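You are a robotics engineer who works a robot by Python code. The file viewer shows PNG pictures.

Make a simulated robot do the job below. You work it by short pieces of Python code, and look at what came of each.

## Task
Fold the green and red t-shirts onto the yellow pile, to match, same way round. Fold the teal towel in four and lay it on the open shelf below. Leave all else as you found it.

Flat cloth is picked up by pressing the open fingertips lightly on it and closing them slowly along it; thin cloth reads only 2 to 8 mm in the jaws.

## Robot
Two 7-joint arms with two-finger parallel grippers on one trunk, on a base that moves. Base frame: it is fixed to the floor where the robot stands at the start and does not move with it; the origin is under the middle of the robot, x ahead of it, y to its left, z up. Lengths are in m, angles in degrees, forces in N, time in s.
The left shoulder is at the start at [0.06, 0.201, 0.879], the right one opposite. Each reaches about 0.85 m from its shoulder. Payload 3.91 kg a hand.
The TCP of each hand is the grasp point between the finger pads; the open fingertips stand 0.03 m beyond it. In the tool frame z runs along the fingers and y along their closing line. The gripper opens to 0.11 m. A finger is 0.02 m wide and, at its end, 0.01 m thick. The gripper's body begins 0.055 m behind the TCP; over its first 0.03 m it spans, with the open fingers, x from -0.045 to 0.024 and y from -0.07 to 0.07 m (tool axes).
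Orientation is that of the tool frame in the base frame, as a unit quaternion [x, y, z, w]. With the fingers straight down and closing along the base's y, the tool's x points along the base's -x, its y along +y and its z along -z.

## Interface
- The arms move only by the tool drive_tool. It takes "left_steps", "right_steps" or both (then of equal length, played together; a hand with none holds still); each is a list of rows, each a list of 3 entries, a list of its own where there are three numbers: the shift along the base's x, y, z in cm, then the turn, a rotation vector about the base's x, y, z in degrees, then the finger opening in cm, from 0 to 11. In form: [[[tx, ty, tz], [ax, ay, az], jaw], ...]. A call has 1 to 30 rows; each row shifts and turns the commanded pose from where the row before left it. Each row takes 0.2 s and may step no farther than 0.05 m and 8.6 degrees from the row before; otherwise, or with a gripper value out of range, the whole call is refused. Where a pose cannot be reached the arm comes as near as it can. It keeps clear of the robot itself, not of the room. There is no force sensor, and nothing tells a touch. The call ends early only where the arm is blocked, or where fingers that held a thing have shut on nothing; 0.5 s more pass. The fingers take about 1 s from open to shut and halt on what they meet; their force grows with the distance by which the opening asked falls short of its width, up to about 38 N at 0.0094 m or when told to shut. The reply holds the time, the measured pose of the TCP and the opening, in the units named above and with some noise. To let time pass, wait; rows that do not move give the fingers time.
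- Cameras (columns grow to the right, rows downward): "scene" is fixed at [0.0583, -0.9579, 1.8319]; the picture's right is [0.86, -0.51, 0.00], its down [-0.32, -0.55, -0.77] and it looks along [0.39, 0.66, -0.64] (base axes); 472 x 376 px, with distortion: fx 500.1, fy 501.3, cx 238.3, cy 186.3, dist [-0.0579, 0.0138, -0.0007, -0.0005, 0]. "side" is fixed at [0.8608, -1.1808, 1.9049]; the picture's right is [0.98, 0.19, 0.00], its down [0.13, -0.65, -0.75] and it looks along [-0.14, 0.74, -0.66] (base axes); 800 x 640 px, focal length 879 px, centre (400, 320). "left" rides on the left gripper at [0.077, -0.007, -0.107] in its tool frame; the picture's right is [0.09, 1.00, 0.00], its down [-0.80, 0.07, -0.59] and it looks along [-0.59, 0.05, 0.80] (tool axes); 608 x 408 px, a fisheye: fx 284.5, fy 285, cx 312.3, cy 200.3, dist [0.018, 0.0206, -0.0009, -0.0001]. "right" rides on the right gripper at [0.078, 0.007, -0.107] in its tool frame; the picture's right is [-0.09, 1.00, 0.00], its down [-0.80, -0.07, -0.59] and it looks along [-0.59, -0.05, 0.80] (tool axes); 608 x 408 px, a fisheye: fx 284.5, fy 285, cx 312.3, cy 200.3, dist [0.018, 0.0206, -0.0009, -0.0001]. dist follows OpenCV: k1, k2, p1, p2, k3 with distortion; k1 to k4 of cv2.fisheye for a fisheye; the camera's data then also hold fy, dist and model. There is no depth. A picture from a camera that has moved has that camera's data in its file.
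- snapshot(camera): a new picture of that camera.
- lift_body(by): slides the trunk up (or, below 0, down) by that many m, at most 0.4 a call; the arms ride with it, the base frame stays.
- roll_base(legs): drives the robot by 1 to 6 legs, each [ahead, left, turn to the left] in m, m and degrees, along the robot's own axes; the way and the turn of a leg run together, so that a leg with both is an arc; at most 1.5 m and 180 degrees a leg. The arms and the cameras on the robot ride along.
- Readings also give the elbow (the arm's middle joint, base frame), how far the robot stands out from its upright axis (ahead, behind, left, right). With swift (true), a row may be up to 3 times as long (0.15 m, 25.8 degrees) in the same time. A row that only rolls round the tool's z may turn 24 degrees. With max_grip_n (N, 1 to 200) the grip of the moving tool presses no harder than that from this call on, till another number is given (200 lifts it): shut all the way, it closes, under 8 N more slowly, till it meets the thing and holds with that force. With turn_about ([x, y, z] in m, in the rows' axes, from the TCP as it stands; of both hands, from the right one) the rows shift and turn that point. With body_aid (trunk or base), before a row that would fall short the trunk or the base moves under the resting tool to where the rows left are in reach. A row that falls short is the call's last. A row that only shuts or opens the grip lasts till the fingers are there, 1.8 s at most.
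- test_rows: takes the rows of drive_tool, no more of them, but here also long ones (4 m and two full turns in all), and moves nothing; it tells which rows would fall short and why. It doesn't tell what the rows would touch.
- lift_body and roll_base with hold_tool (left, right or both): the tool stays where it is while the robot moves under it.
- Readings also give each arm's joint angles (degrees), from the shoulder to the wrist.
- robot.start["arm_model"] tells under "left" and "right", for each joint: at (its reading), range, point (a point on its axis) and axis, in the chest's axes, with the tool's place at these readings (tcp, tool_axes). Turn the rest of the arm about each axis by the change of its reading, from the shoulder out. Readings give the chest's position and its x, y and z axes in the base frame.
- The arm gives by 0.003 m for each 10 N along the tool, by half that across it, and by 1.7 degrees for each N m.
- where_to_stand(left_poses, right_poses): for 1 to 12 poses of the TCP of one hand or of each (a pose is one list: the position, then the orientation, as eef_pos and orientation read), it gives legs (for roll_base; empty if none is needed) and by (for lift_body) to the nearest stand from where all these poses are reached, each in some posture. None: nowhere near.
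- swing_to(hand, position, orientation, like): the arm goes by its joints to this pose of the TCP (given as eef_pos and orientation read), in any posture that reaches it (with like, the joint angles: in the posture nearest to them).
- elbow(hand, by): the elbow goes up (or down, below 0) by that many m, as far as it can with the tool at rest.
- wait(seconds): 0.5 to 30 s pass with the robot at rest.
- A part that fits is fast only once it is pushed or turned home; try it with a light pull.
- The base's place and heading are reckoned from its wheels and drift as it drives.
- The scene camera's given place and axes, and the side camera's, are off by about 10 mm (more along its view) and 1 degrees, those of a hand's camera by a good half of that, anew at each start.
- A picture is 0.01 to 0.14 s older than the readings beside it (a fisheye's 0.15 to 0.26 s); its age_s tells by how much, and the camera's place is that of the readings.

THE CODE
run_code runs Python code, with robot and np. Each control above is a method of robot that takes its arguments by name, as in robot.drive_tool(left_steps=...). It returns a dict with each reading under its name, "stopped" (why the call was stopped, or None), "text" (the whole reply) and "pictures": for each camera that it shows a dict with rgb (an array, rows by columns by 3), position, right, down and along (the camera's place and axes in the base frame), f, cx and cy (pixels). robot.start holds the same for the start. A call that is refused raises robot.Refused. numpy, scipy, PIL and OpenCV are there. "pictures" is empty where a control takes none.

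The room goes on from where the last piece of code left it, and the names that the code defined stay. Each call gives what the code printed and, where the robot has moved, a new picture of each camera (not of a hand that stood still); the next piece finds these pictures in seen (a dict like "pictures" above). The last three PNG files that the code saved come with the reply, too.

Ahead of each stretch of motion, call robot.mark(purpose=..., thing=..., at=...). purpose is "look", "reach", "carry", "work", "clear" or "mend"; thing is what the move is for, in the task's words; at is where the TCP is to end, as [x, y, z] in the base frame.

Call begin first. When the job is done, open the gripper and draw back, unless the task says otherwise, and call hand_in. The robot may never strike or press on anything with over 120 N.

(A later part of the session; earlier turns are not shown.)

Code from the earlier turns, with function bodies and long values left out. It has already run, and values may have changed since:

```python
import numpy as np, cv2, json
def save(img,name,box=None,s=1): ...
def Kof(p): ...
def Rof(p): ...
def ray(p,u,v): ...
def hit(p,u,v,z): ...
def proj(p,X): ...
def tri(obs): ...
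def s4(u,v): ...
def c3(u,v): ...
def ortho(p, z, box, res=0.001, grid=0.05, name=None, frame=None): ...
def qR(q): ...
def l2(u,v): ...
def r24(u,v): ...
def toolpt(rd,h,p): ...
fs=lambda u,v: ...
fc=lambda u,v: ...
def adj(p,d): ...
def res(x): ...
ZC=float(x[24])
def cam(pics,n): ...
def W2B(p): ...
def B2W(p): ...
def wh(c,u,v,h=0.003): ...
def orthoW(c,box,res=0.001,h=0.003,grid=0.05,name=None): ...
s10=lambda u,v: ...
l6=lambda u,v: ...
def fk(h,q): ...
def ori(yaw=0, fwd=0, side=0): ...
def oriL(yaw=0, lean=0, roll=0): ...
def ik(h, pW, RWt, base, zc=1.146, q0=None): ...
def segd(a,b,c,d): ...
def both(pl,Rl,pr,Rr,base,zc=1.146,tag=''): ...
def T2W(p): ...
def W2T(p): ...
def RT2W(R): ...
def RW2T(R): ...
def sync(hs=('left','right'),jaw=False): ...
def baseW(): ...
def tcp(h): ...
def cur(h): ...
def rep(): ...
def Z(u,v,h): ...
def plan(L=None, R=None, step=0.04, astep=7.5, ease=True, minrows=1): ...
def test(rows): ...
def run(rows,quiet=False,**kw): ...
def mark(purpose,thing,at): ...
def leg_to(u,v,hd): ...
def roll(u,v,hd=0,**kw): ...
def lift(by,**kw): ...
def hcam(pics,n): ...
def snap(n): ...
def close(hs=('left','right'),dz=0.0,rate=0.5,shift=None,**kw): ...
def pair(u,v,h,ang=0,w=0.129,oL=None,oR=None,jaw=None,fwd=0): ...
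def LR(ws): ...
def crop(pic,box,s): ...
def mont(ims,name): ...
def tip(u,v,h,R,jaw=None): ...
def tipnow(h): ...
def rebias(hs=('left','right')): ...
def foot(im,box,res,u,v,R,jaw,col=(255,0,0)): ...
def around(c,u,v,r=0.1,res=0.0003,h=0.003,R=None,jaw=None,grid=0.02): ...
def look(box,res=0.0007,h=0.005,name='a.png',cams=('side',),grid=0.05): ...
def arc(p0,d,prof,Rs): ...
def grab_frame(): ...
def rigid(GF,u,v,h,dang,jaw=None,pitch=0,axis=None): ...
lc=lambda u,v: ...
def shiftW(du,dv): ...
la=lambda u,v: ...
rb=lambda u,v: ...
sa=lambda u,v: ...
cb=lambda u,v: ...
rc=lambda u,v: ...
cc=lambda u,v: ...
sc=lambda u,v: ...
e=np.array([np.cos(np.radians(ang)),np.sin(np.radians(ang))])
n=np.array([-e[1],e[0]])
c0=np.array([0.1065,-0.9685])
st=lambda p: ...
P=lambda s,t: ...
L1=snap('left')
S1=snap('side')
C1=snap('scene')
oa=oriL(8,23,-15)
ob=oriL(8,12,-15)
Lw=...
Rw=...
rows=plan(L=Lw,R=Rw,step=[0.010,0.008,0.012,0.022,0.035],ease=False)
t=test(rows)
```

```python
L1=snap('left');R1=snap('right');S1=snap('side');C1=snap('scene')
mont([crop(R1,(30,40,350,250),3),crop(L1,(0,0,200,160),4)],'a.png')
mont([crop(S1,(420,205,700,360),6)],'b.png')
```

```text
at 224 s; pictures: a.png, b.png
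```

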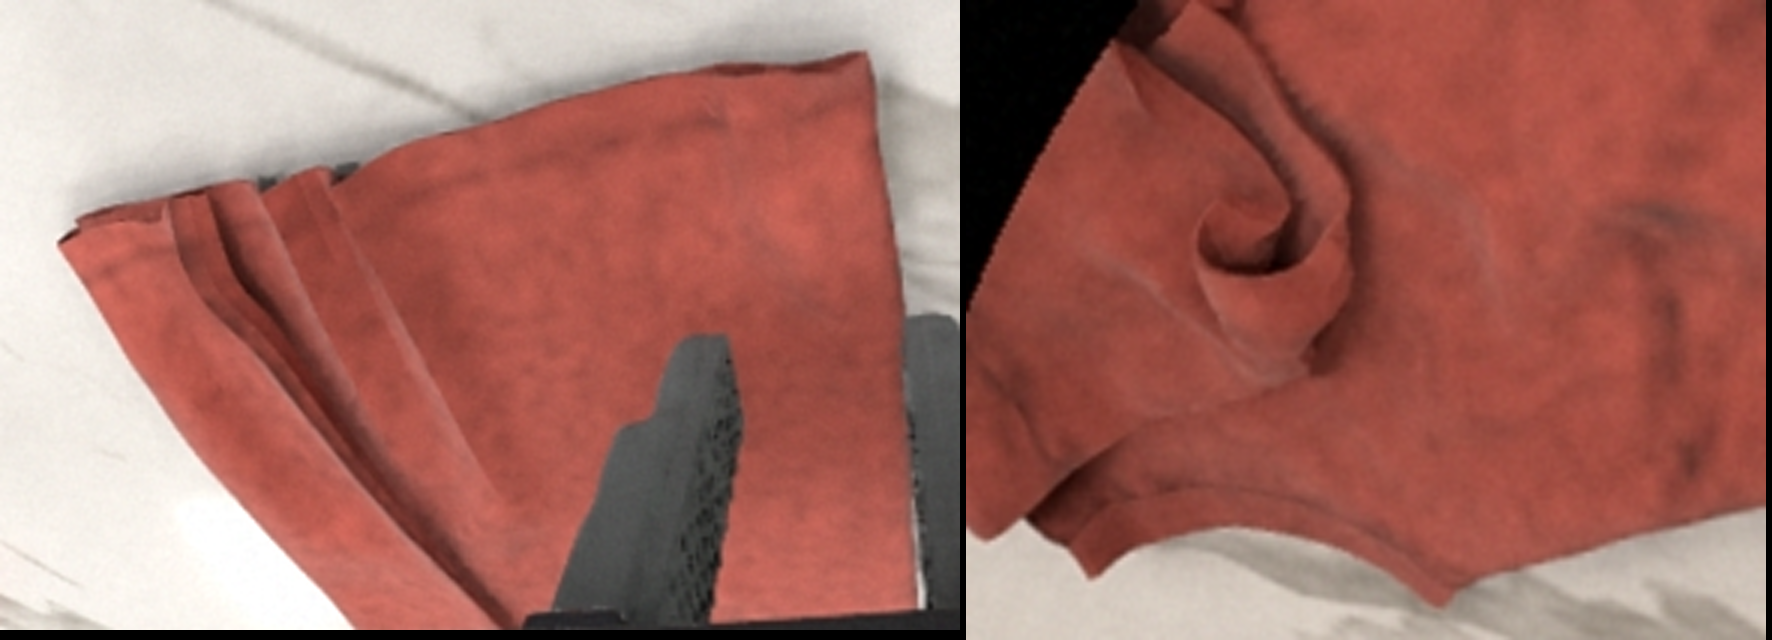

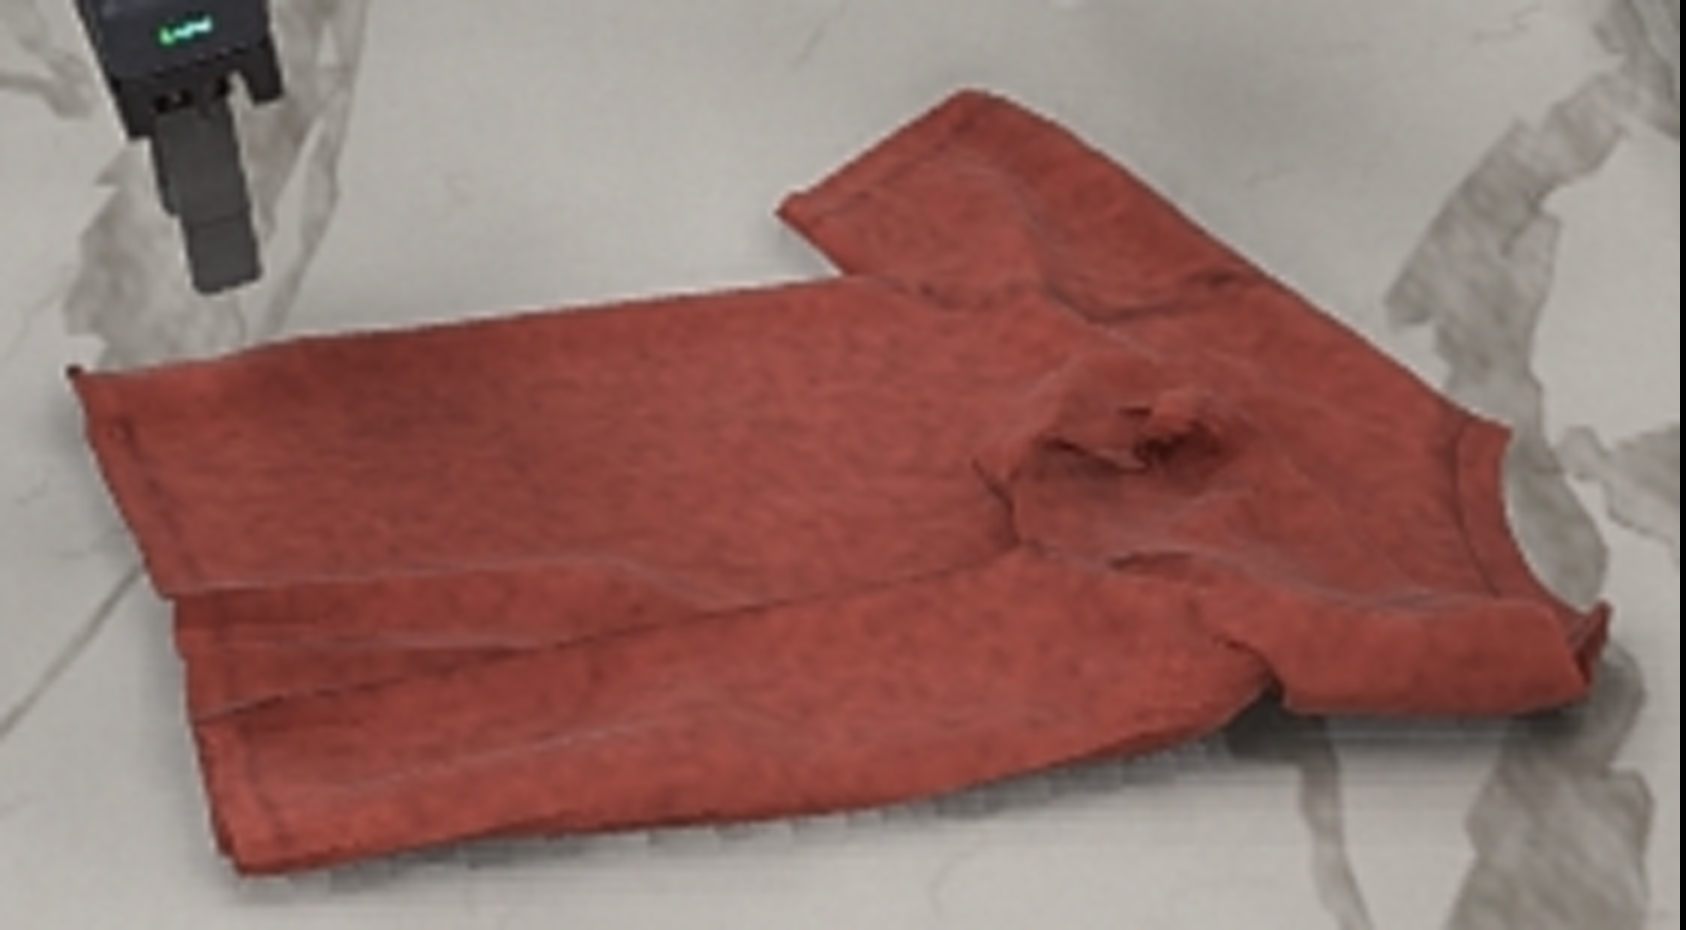

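```python
mont([crop(S1,(585,258,635,300),18),crop(C1,(305,115,350,152),18)],'a.png')
mont([crop(L1,(20,0,120,110),8)],'b.png')
```

```text
at 224 s; pictures: a.png, b.png
```

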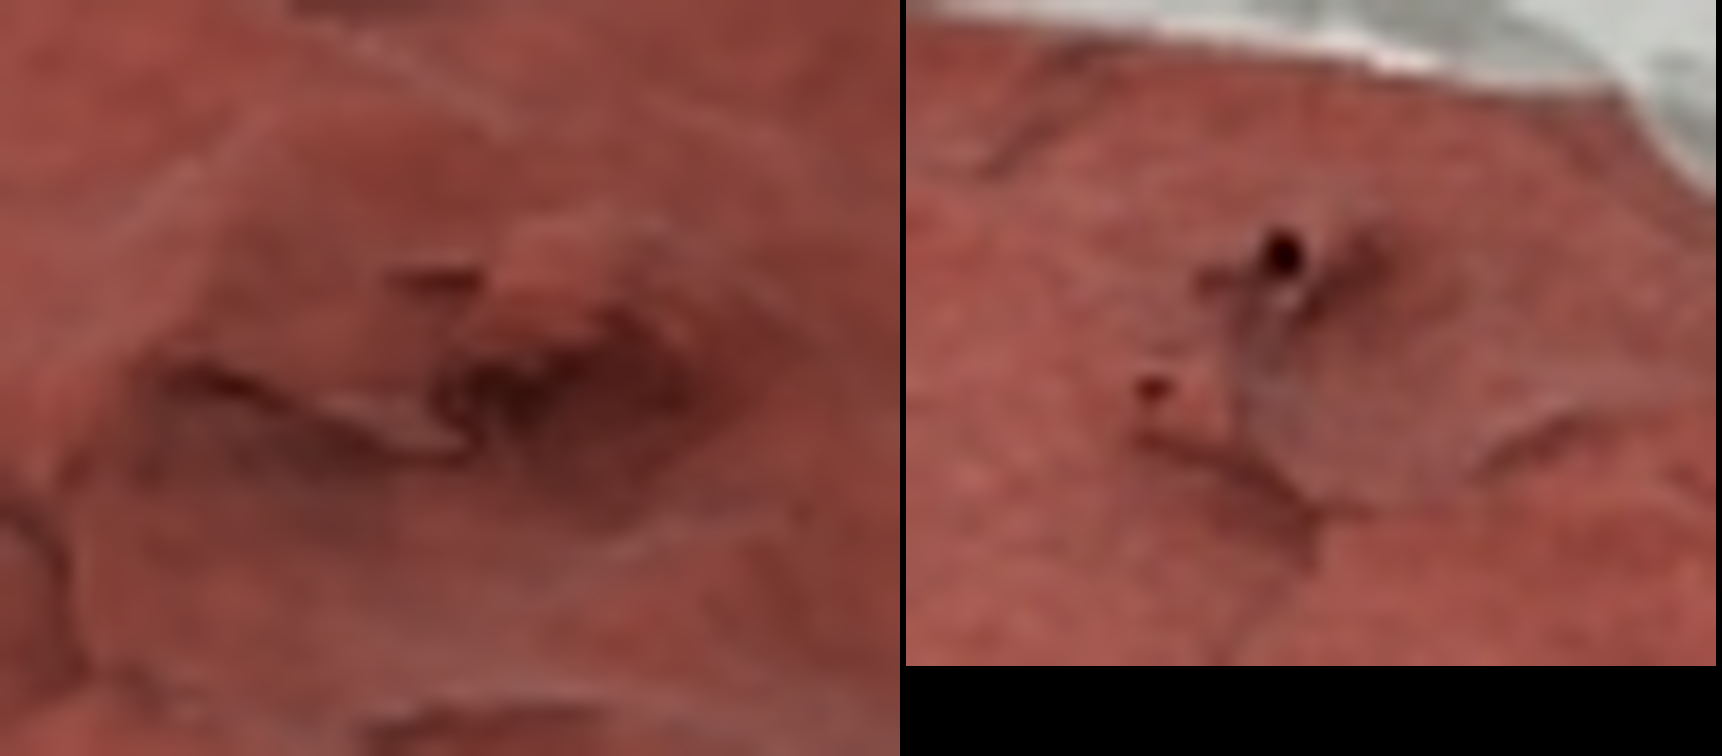

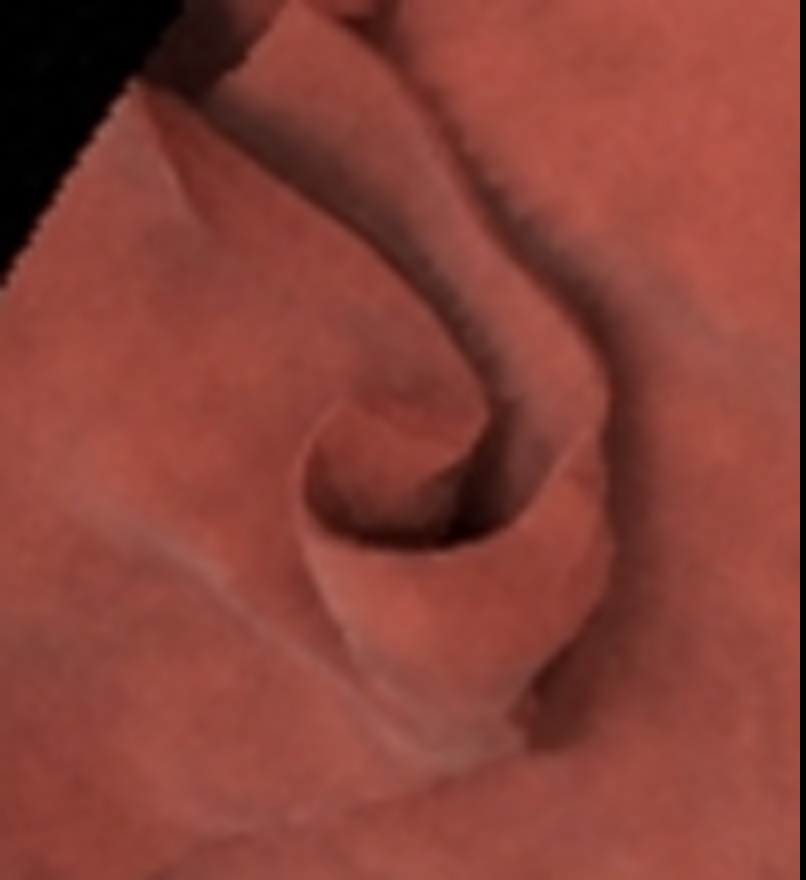

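```python
def T3(obs):
    X,er=tri(obs); p=B2W(X)-[0,0,ZC]; return p.round(3),np.round(er,4)
print(T3([(L1,61.5,51),(S1,610.6,283)]))
print(T3([(L1,72,68),(S1,614,274),(C1,326,129)]))
print(T3([(L1,85,93),(S1,623,280)]))
for h in (0.01,0.02,0.03,0.04):
    print(h,[np.round(wh(L1,*q,h),3) for q in [(61.5,51),(81,52),(95,50),(70,68),(85,93),(56,1),(37,10)]])
```

```text
(array([ 0.4  , -0.893,  0.015]), array([0.001, 0.001]))
(array([ 0.408, -0.879,  0.023]), array([0.001, 0.   , 0.001]))
(array([ 0.431, -0.879,  0.014]), array([0.006, 0.006]))
0.01 [array([ 0.405, -0.898,  0.919]), array([ 0.404, -0.879,  0.919]), array([ 0.4  , -0.865,  0.919]), array([ 0.42 , -0.894,  0.919]), array([ 0.443, -0.885,  0.919]), array([ 0.364, -0.892,  0.919]), array([ 0.372, -0.913,  0.919])]
0.02 [array([ 0.398, -0.888,  0.929]), array([ 0.397, -0.87 ,  0.929]), array([ 0.394, -0.857,  0.929]), array([ 0.412, -0.884,  0.929]), array([ 0.434, -0.876,  0.929]), array([ 0.36 , -0.883,  0.929]), array([ 0.367, -0.902,  0.929])]
0.03 [array([ 0.391, -0.878,  0.939]), array([ 0.39 , -0.861,  0.939]), array([ 0.387, -0.849,  0.939]), array([ 0.404, -0.874,  0.939]), array([ 0.425, -0.867,  0.939]), array([ 0.355, -0.873,  0.939]), array([ 0.362, -0.891,  0.939])]
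0.04 [array([ 0.383, -0.868,  0.949]), array([ 0.383, -0.852,  0.949]), array([ 0.38 , -0.841,  0.949]), array([ 0.396, -0.865,  0.949]), array([ 0.415, -0.857,  0.949]), array([ 0.35 , -0.864,  0.949]), array([ 0.356, -0.88 ,  0.949])]
at 224 s; pictures: none, as the robot has not moved
```

```python
oS=oriL(22,20); oH=oriL(8,12)
pS=np.array([0.386,-0.712]); pH=np.array([0.107,-0.826])
rows=plan(L=[tip(*pS,0.045,oS,4.0),tip(*pS,0.028,oS,4.0)],R=[tip(*pH,0.035,oH,3.0),tip(*pH,0.022,oH,3.0)],step=[0.03,0.02])
t=test(rows)
if 'every row' in t:
    run(rows)
    L1=snap('left');R1=snap('right')
    mont([around(L1,*pS,R=oS,jaw=4.0,h=0.007),around(R1,*pH,R=oH,jaw=3.0,h=0.005)],'a.png')
```

```text
4 rows: every row is in reach
t 225.6 stopped None base [-0.297 -0.838  0.4  ] chest z 1.1183 out [0.7, 0.29, 0.32, 0.29]
  left W [0.376, -0.716, 0.0564] err mm [-0.5 -0.2  0.2] deg 0.2 jaw 41.0 mm q [ -4.  62.  17.  61. -57.  57.  61.] elb [ 0.057 -0.598  1.275]
  right W [0.1005, -0.8272, 0.0513] err mm [-0.3 -0.3 -0.1] deg 0.1 jaw 30.2 mm q [-74.  56. -51. 113.  37.  32.  -5.] elb [-0.159 -0.849  1.387]
at 226 s; pictures: scene, right, left, side, a.png
```

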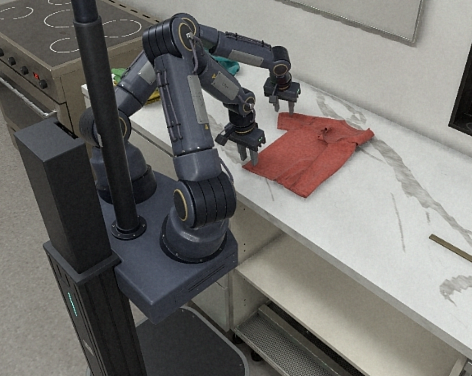

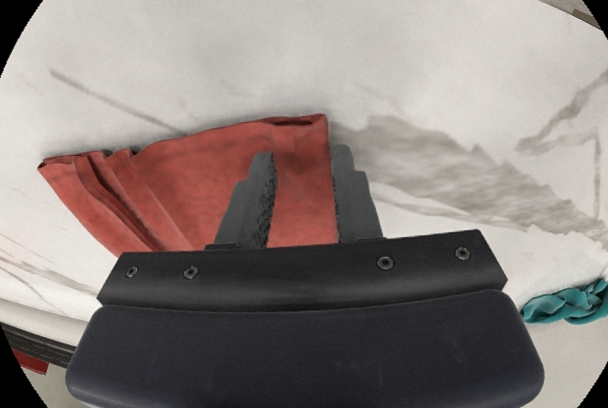

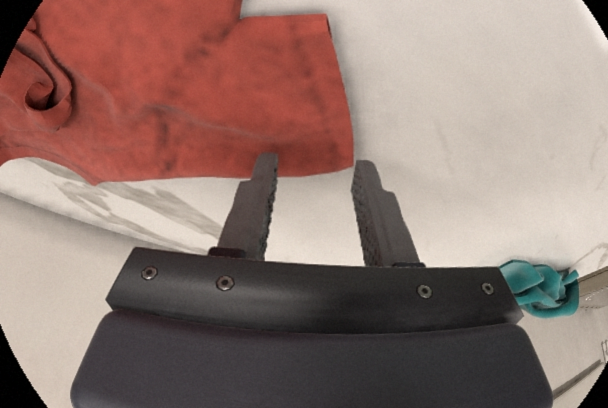

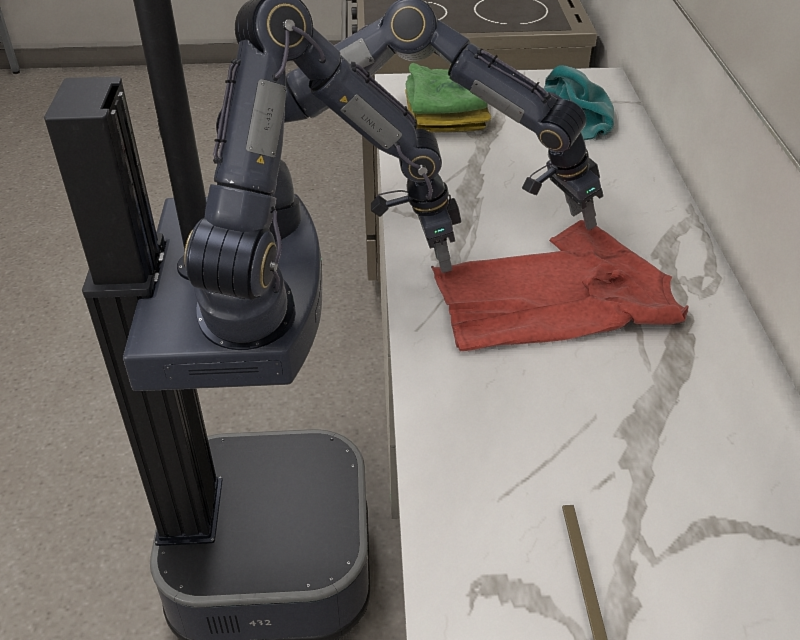

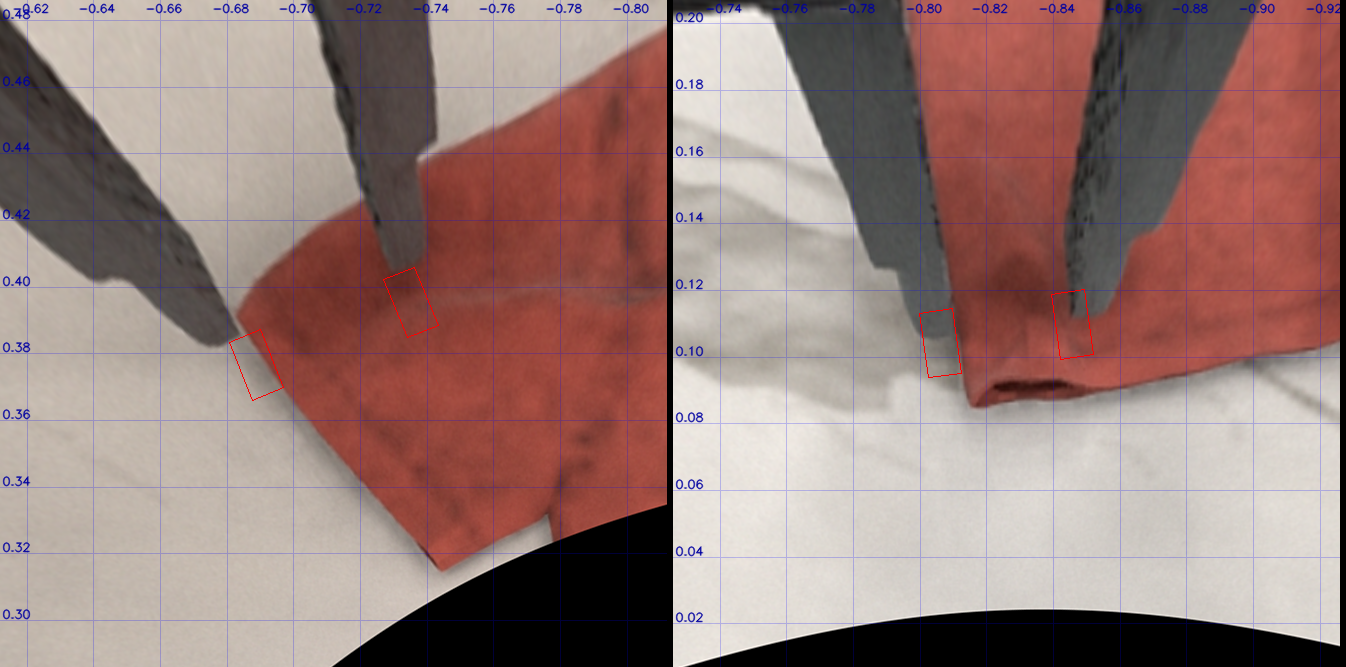

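```python
pS=np.array([0.3845,-0.706]); pH=np.array([0.106,-0.825]); ny=np.array([-np.sin(np.radians(22)),np.cos(np.radians(22))])
rows=plan(L=[tip(*pS,0.012,oS,3.5),tip(*pS,0.0042,oS)],R=[tip(*pH,0.009,oH),tip(*pH,0.003,oH)],step=[0.014,0.005])
run(rows,quiet=True)
close(shift={'left':[*(-0.013*ny),0],'right':[*(-0.012*n),0]},rate=0.5)
print(tipnow('left'),tipnow('right'),st(tipnow('left')[:2]),st(tipnow('right')[:2]))
mont([crop(snap('left'),(130,0,480,260),2.5),crop(snap('right'),(130,0,480,260),2.5)],'a.png')
```

```text
t 228.5 stopped None base [-0.297 -0.838  0.4  ] chest z 1.1183 out [0.7, 0.29, 0.31, 0.29]
  left W [0.3802, -0.7216, 0.0353] err mm [0.3 0.3 2.9] deg 0.5 jaw 2.4 mm q [ -4.  65.  16.  60. -57.  55.  62.] elb [ 0.064 -0.605  1.262]
  right W [0.1017, -0.8373, 0.0346] err mm [0.2 0.5 2.2] deg 0.1 jaw 3.5 mm q [-70.  56. -48. 114.  38.  28.  -8.] elb [-0.142 -0.853  1.384]
[ 0.39  -0.718  0.007] [ 0.108 -0.836  0.005] (np.float64(0.3147915234014454), np.float64(0.2099260128319081)) (np.float64(0.01931553894796033), np.float64(0.13066816793306155))
at 229 s; pictures: scene, right, left, side, a.png
```

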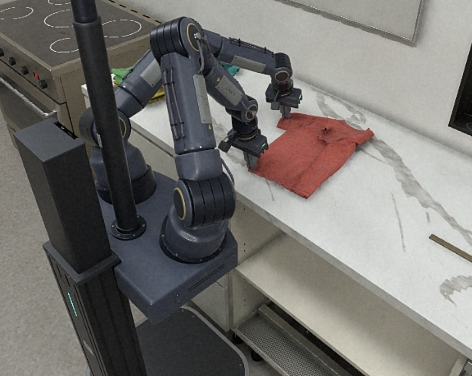

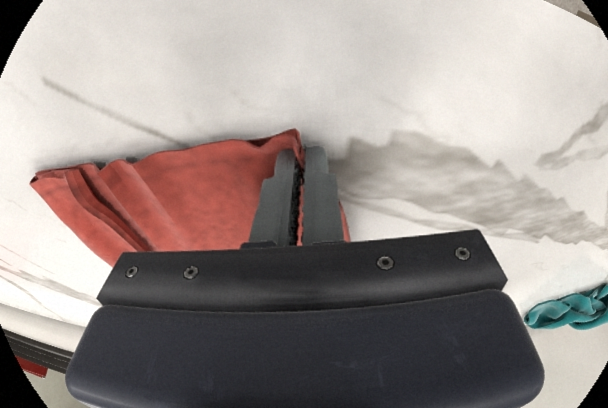

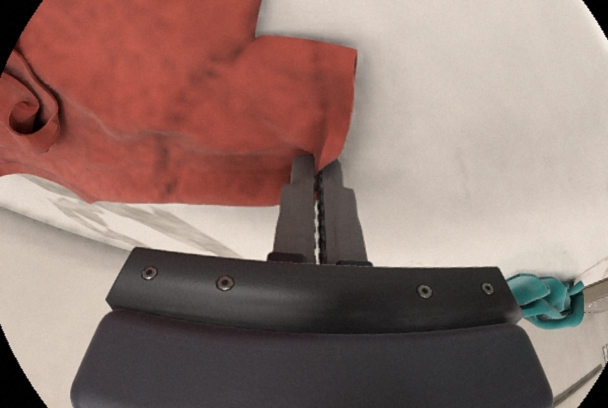

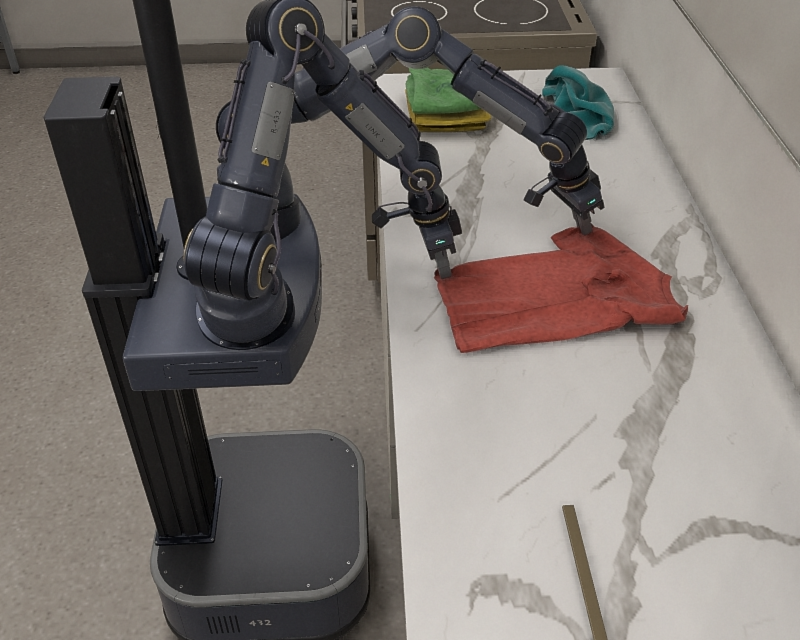

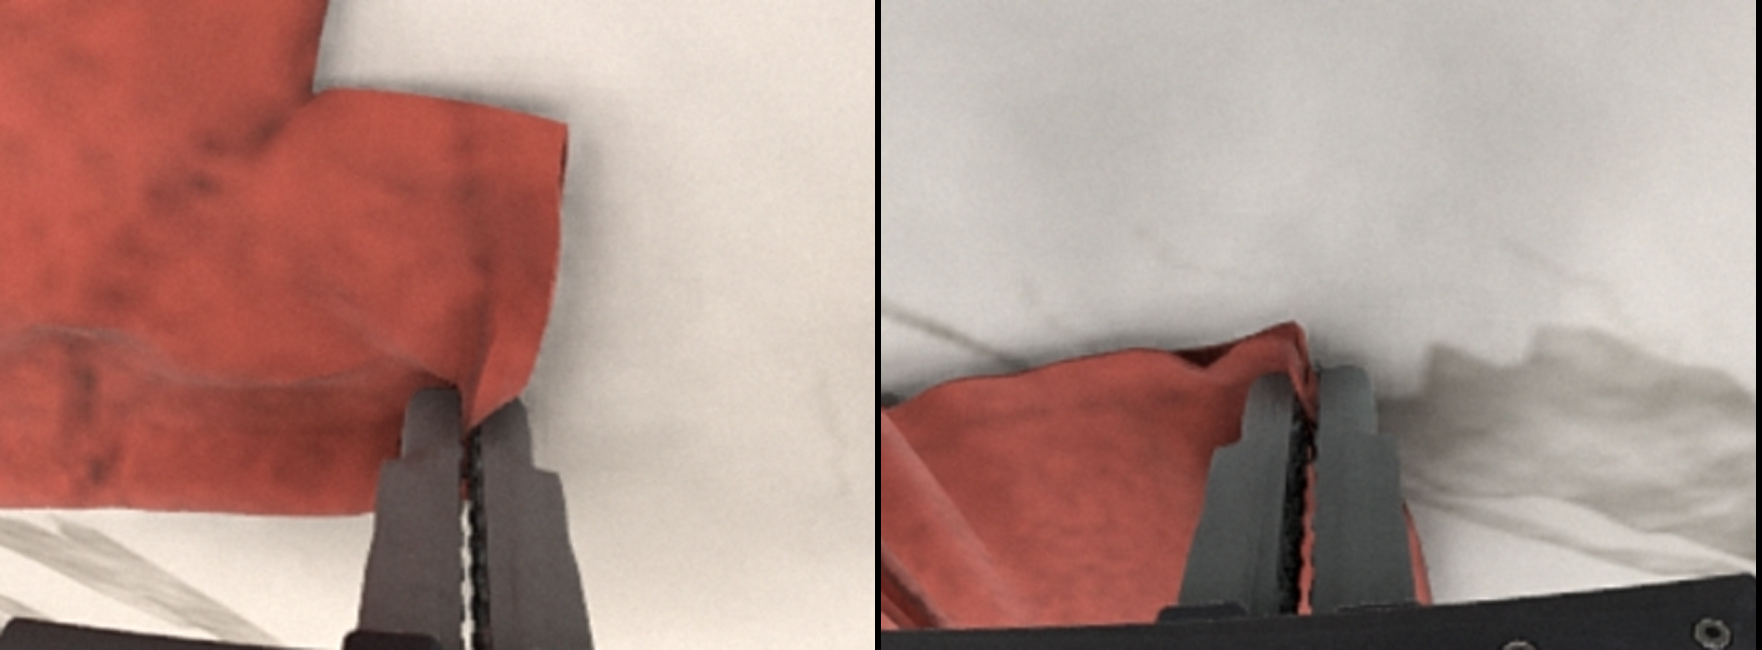

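```python
Lw=[tip(*P(0.315,0.198),0.055,oriL(18,21,2)),tip(*P(0.316,0.098),0.104,oriL(10,24,8)),tip(*P(0.316,0.008),0.078,oriL(2,27,13)),tip(*P(0.316,-0.030),0.034,oriL(-2,28,15))]
Rw=[tip(*P(0.019,0.127),0.024,oriL(8,12,2)),tip(*P(0.018,0.096),0.040,oriL(8,11,8)),tip(*P(0.018,0.066),0.031,oriL(8,10,13)),tip(*P(0.019,0.051),0.015,oriL(8,9,15))]
rows=plan(L=Lw,R=Rw,step=0.028)
t=test(rows)
if 'every row' in t:
    mark('work','red t-shirt',Lw[-1][0])
    run(rows)
    look((0.05,0.6,-1.12,-0.72),0.0007,cams=('side','scene'),h=0.012)
    mont([crop(snap('left'),(130,0,480,260),2.5),crop(snap('right'),(130,0,480,260),2.5)],'b.png')
```

```text
13 rows: left hand would fall short: row 11, 12 (row 11: joint 4 at its end (1 is at the shoulder); short by 0.025 m and 2.0 degrees; no clear posture reaches the last pose from here; it does with the base 0.071 m ahead and -0.071 to the left; it does with the tool turned by [10.0, -28.0, -7.0] degrees about the base axes; with body_aid the robot looks for a place from which the rows are in reach)
at 229 s; pictures: scene, side
```

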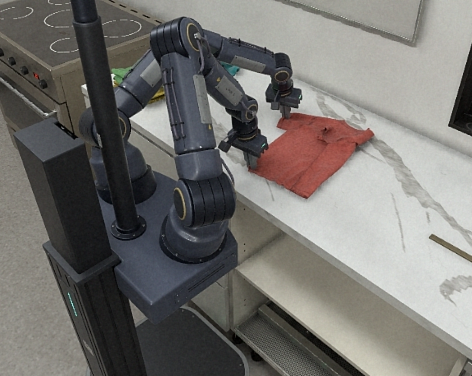

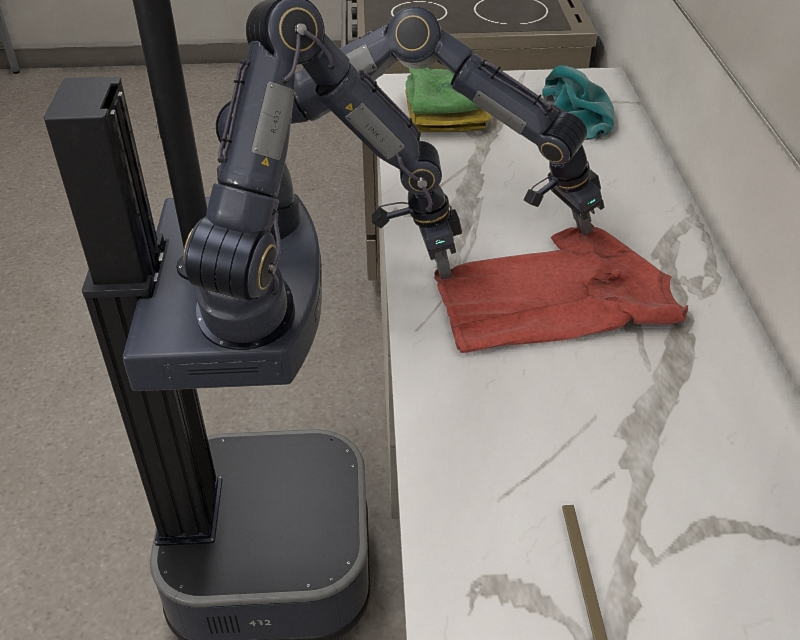

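```python
Lw=[tip(*P(0.315,0.198),0.055,oriL(18,22,2)),tip(*P(0.316,0.098),0.104,oriL(10,28,7)),tip(*P(0.316,0.008),0.078,oriL(2,35,10)),tip(*P(0.316,-0.030),0.035,oriL(-2,38,11))]
rows=plan(L=Lw,R=Rw,step=0.028)
t=test(rows)
t2=test(plan(L=Lw+[tip(*P(0.316,-0.065),0.035,oriL(-2,40,9))],R=Rw+[tip(*P(0.019,0.02),0.02,oriL(8,9,15))],step=0.04))
if 'every row' in t and 'every row' in t2:
    mark('work','red t-shirt',Lw[-1][0])
    run(rows)
    look((0.05,0.6,-1.12,-0.72),0.0007,cams=('side','scene'),h=0.012)
    mont([crop(snap('left'),(130,0,480,260),2.5),crop(snap('right'),(130,0,480,260),2.5)],'b.png')
```

```text
13 rows: every row is in reach
10 rows: every row is in reach
t 232.4 stopped None base [-0.297 -0.838  0.4  ] chest z 1.1186 out [0.73, 0.29, 0.3, 0.3]
  left W [0.4049, -0.9599, 0.0575] err mm [-0.5  0.6 -0.7] deg 0.2 jaw 2.4 mm q [-31.  87.  11.  29. -67.  60.  58.] elb [ 0.051 -0.791  1.194]
  right W [0.1151, -0.924, 0.044] err mm [ 0.1 -0.3  0.3] deg 0.2 jaw 3.5 mm q [-43.  40. -40. 118.  42.  29. -36.] elb [-0.079 -0.987  1.413]
at 234 s; pictures: scene, right, left, side, a.png, b.png
```

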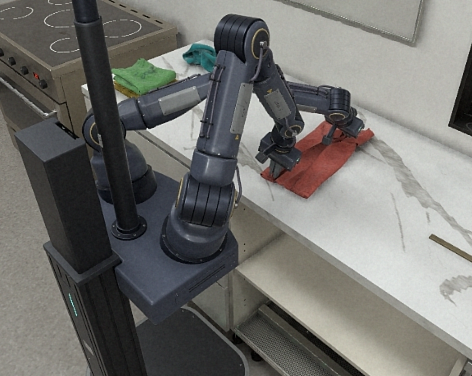

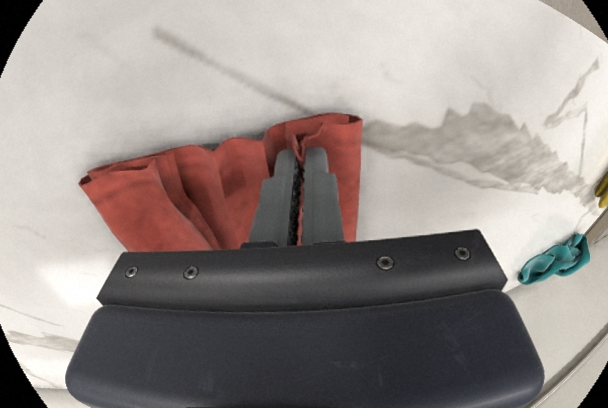

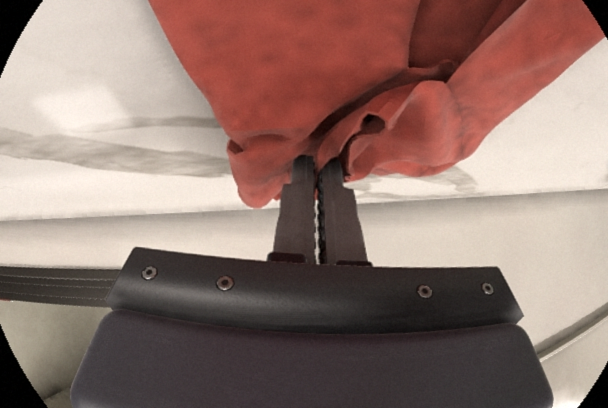

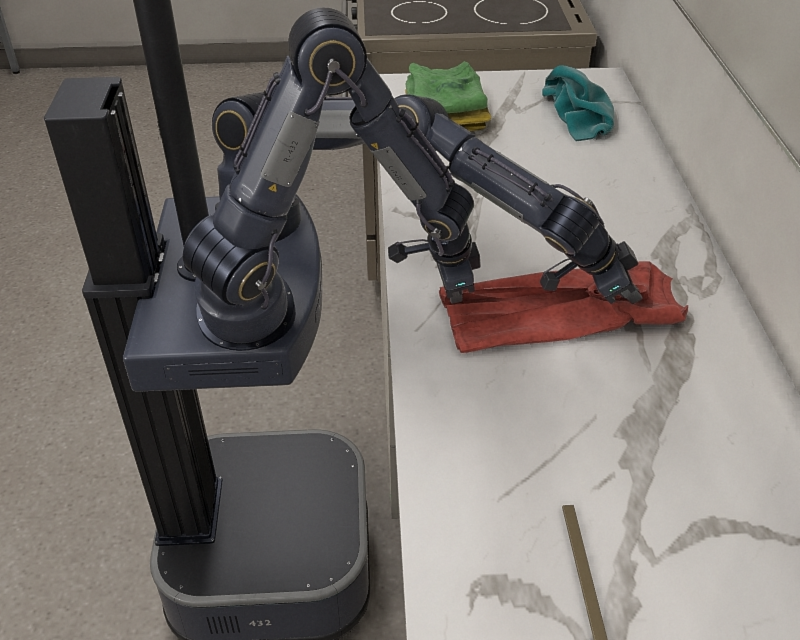

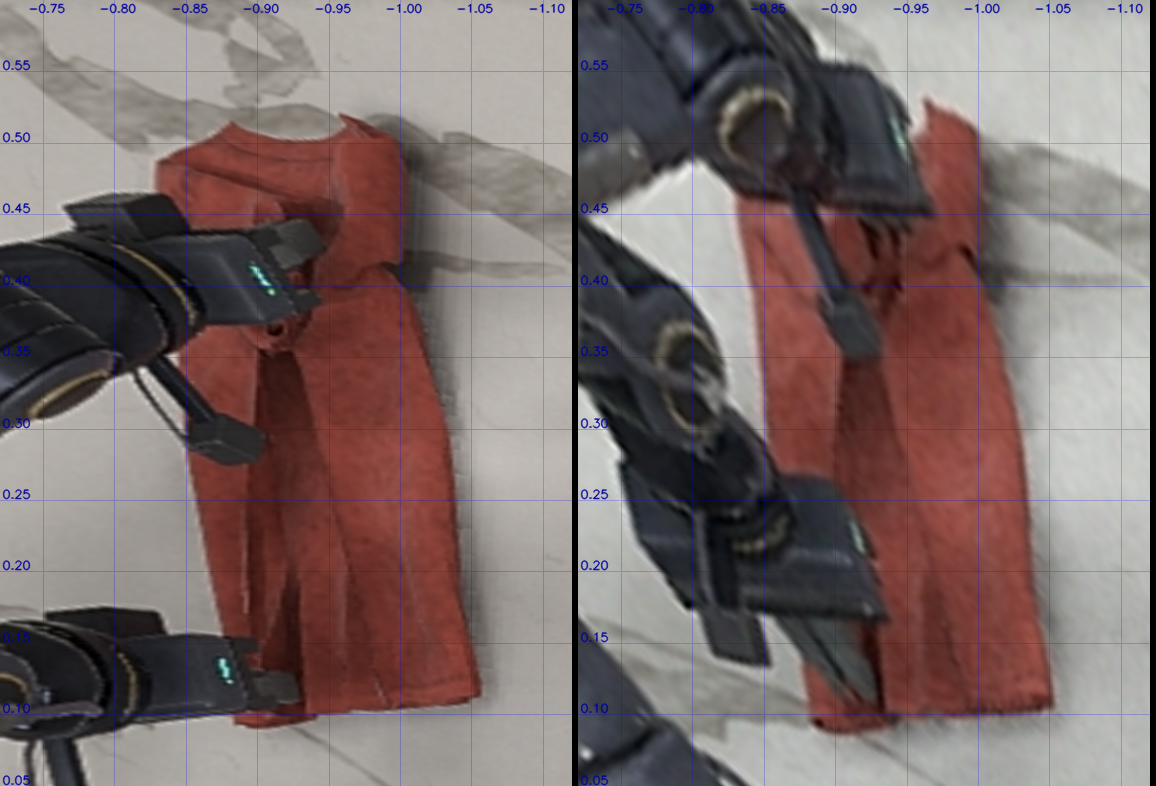

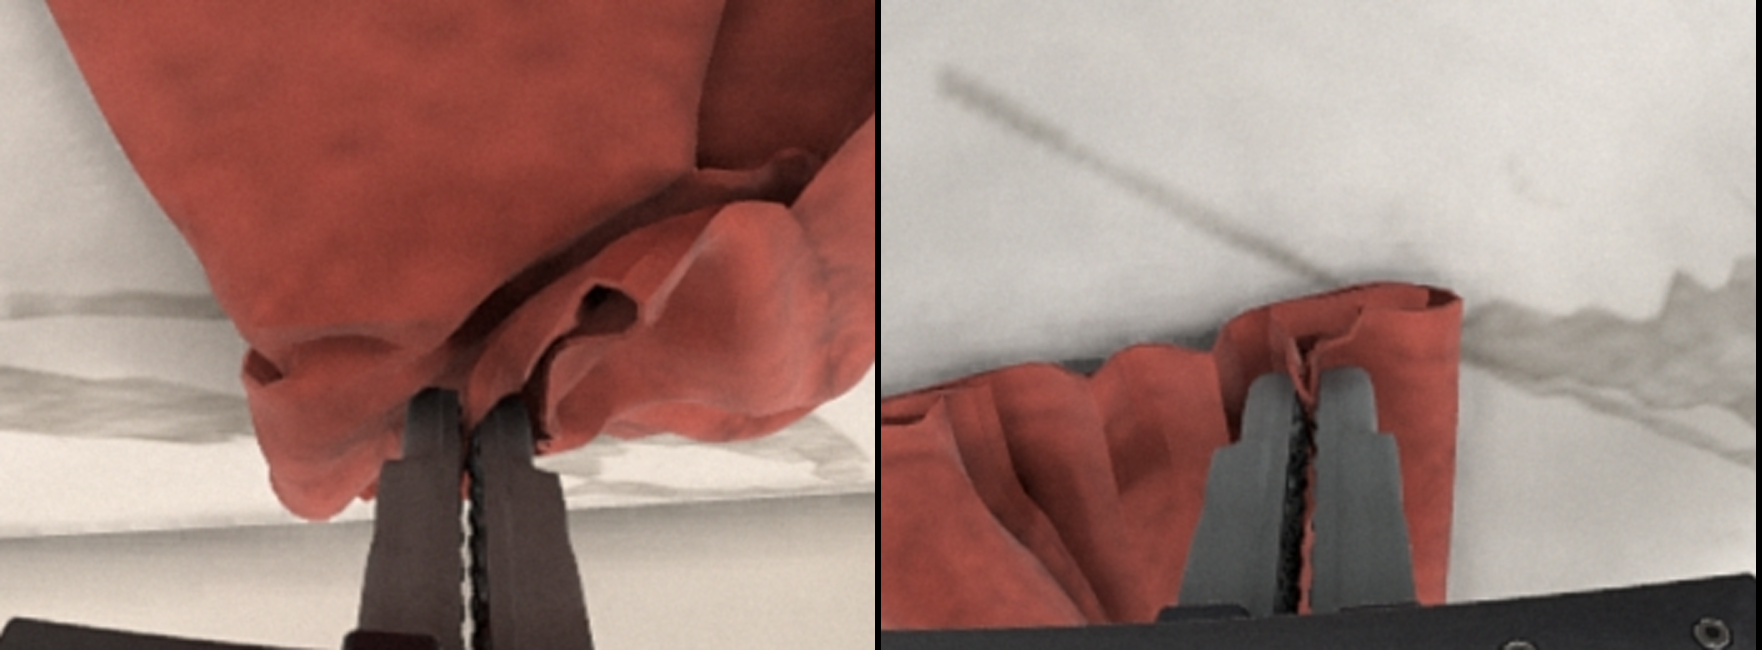

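```python
Lw=[tip(*P(0.316,-0.040),0.033,oriL(-2,38,11),0),tip(*P(0.316,-0.049),0.031,oriL(-2,39,10),2.0),tip(*P(0.316,-0.065),0.033,oriL(-2,40,9),4.0),tip(*P(0.316,-0.072),0.058,oriL(0,39,7),4.0),tip(*P(0.29,-0.03),0.09,oriL(14,31,3),3.8),tip(*P(0.22,0.04),0.10,oriL(42,18,0),3.6),tip(*P(0.12,0.085),0.085,oriL(72,6,0),3.6)]
Rw=[tip(*P(0.019,0.049),0.016,oriL(8,9,15),0),tip(*P(0.019,0.040),0.017,oriL(8,9,15),2.0),tip(*P(0.019,0.024),0.021,oriL(8,9,14),3.6),tip(*P(0.019,0.008),0.04,oriL(10,10,9),3.6),tip(*P(0.017,-0.025),0.06,oriL(28,15,3),3.6),tip(*P(0.015,-0.055),0.06,oriL(56,22,0),3.6),tip(*P(0.015,-0.066),0.05,oriL(84,27,0),3.6)]
rows=plan(L=Lw,R=Rw,step=[0.010,0.008,0.012,0.022,0.04,0.045,0.045],ease=False,astep=8.2)
t=test(rows)
oLh=oriL(98,0); oRh=oriL(98,28)
t2=test(plan(L=Lw+[tip(*P(0.015,0.064),0.04,oLh),tip(*P(0.015,0.064),0.003,oLh)],R=Rw+[tip(*P(0.015,-0.064),0.04,oRh),tip(*P(0.015,-0.064),0.007,oRh)],step=0.05,astep=8.4,ease=False))
```

```text
15 rows: every row is in reach
17 rows: left hand would fall short: row 3 (row 3: joint 4 at its end (1 is at the shoulder); short by 0.006 m and 1.0 degrees; the last pose is in reach with the trunk moved by -0.15 m; with body_aid the robot looks for a place from which the rows are in reach)
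at 234 s; pictures: scene, side
```

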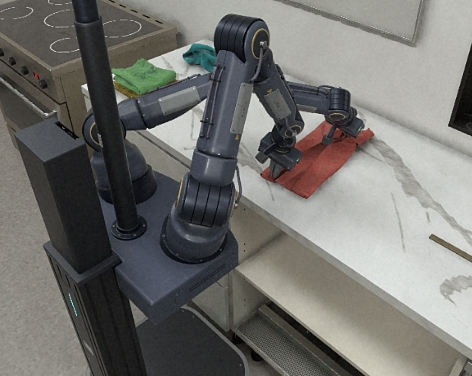

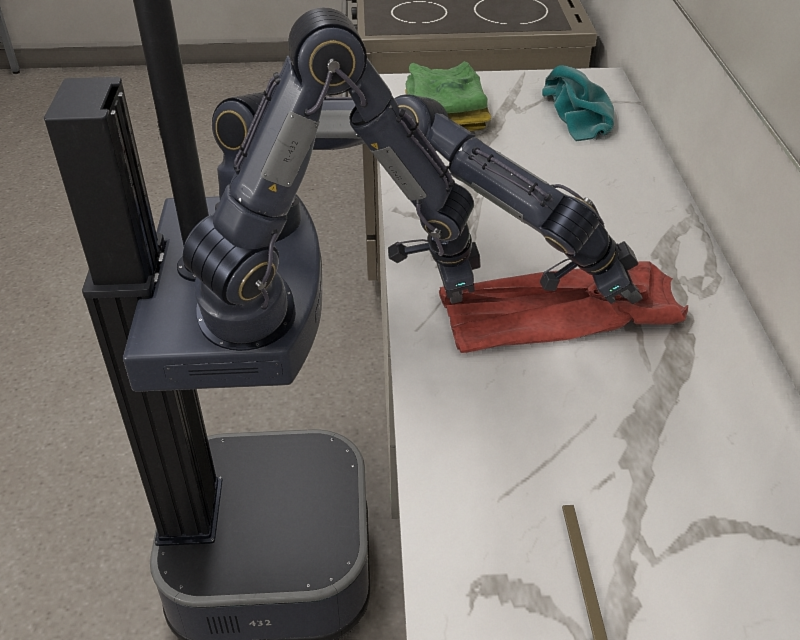

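```python
Lw=[tip(*P(0.316,-0.040),0.033,oriL(-2,39,11),0),tip(*P(0.316,-0.049),0.031,oriL(-2,40,10),2.0),tip(*P(0.316,-0.065),0.033,oriL(-2,42,8),4.0),tip(*P(0.314,-0.072),0.058,oriL(0,41,6),4.0),tip(*P(0.285,-0.03),0.09,oriL(14,33,2),3.8),tip(*P(0.22,0.04),0.10,oriL(42,19,0),3.6),tip(*P(0.12,0.085),0.085,oriL(72,6,0),3.6)]
steps=[0.010,0.008,0.012,0.022,0.04,0.045,0.045]
rows=plan(L=Lw,R=Rw,step=steps,ease=False,astep=8.2)
t=test(rows)
t2=test(plan(L=Lw+[tip(*P(0.015,0.064),0.04,oLh),tip(*P(0.015,0.064),0.003,oLh)],R=Rw+[tip(*P(0.015,-0.064),0.04,oRh),tip(*P(0.015,-0.064),0.007,oRh)],step=steps+[0.04,0.04],astep=8.2,ease=False))
if 'every row' in t and 'every row' in t2:
    mark('reach','red t-shirt',Z(*P(0.015,0.064),0.035))
    run(rows)
    look((0.05,0.6,-1.12,-0.72),0.0007,cams=('side','scene'),h=0.012)
    look((0.02,0.42,-1.12,-0.8),0.0005,cams=('left','right'),h=0.008,name='b.png',grid=0.02)
```

```text
15 rows: every row is in reach
19 rows: every row is in reach
t 237.2 stopped None base [-0.297 -0.838  0.4  ] chest z 1.1188 out [0.57, 0.29, 0.29, 0.37]
  left W [0.212, -0.8707, 0.1149] err mm [-0.9  0.3  0. ] deg 0.2 jaw 37.0 mm q [-21.  55.  21.  73. -41.  74. 125.] elb [ 0.02  -0.66   1.334]
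  right W [0.129, -1.0463, 0.0767] err mm [ 0.2 -0.9 -0.1] deg 0.3 jaw 35.8 mm q [  -7.   27.  -24.  110.   25.   47. -117.] elb [-0.083 -1.123  1.407]
at 237 s; pictures: scene, right, left, side, a.png, b.png
```

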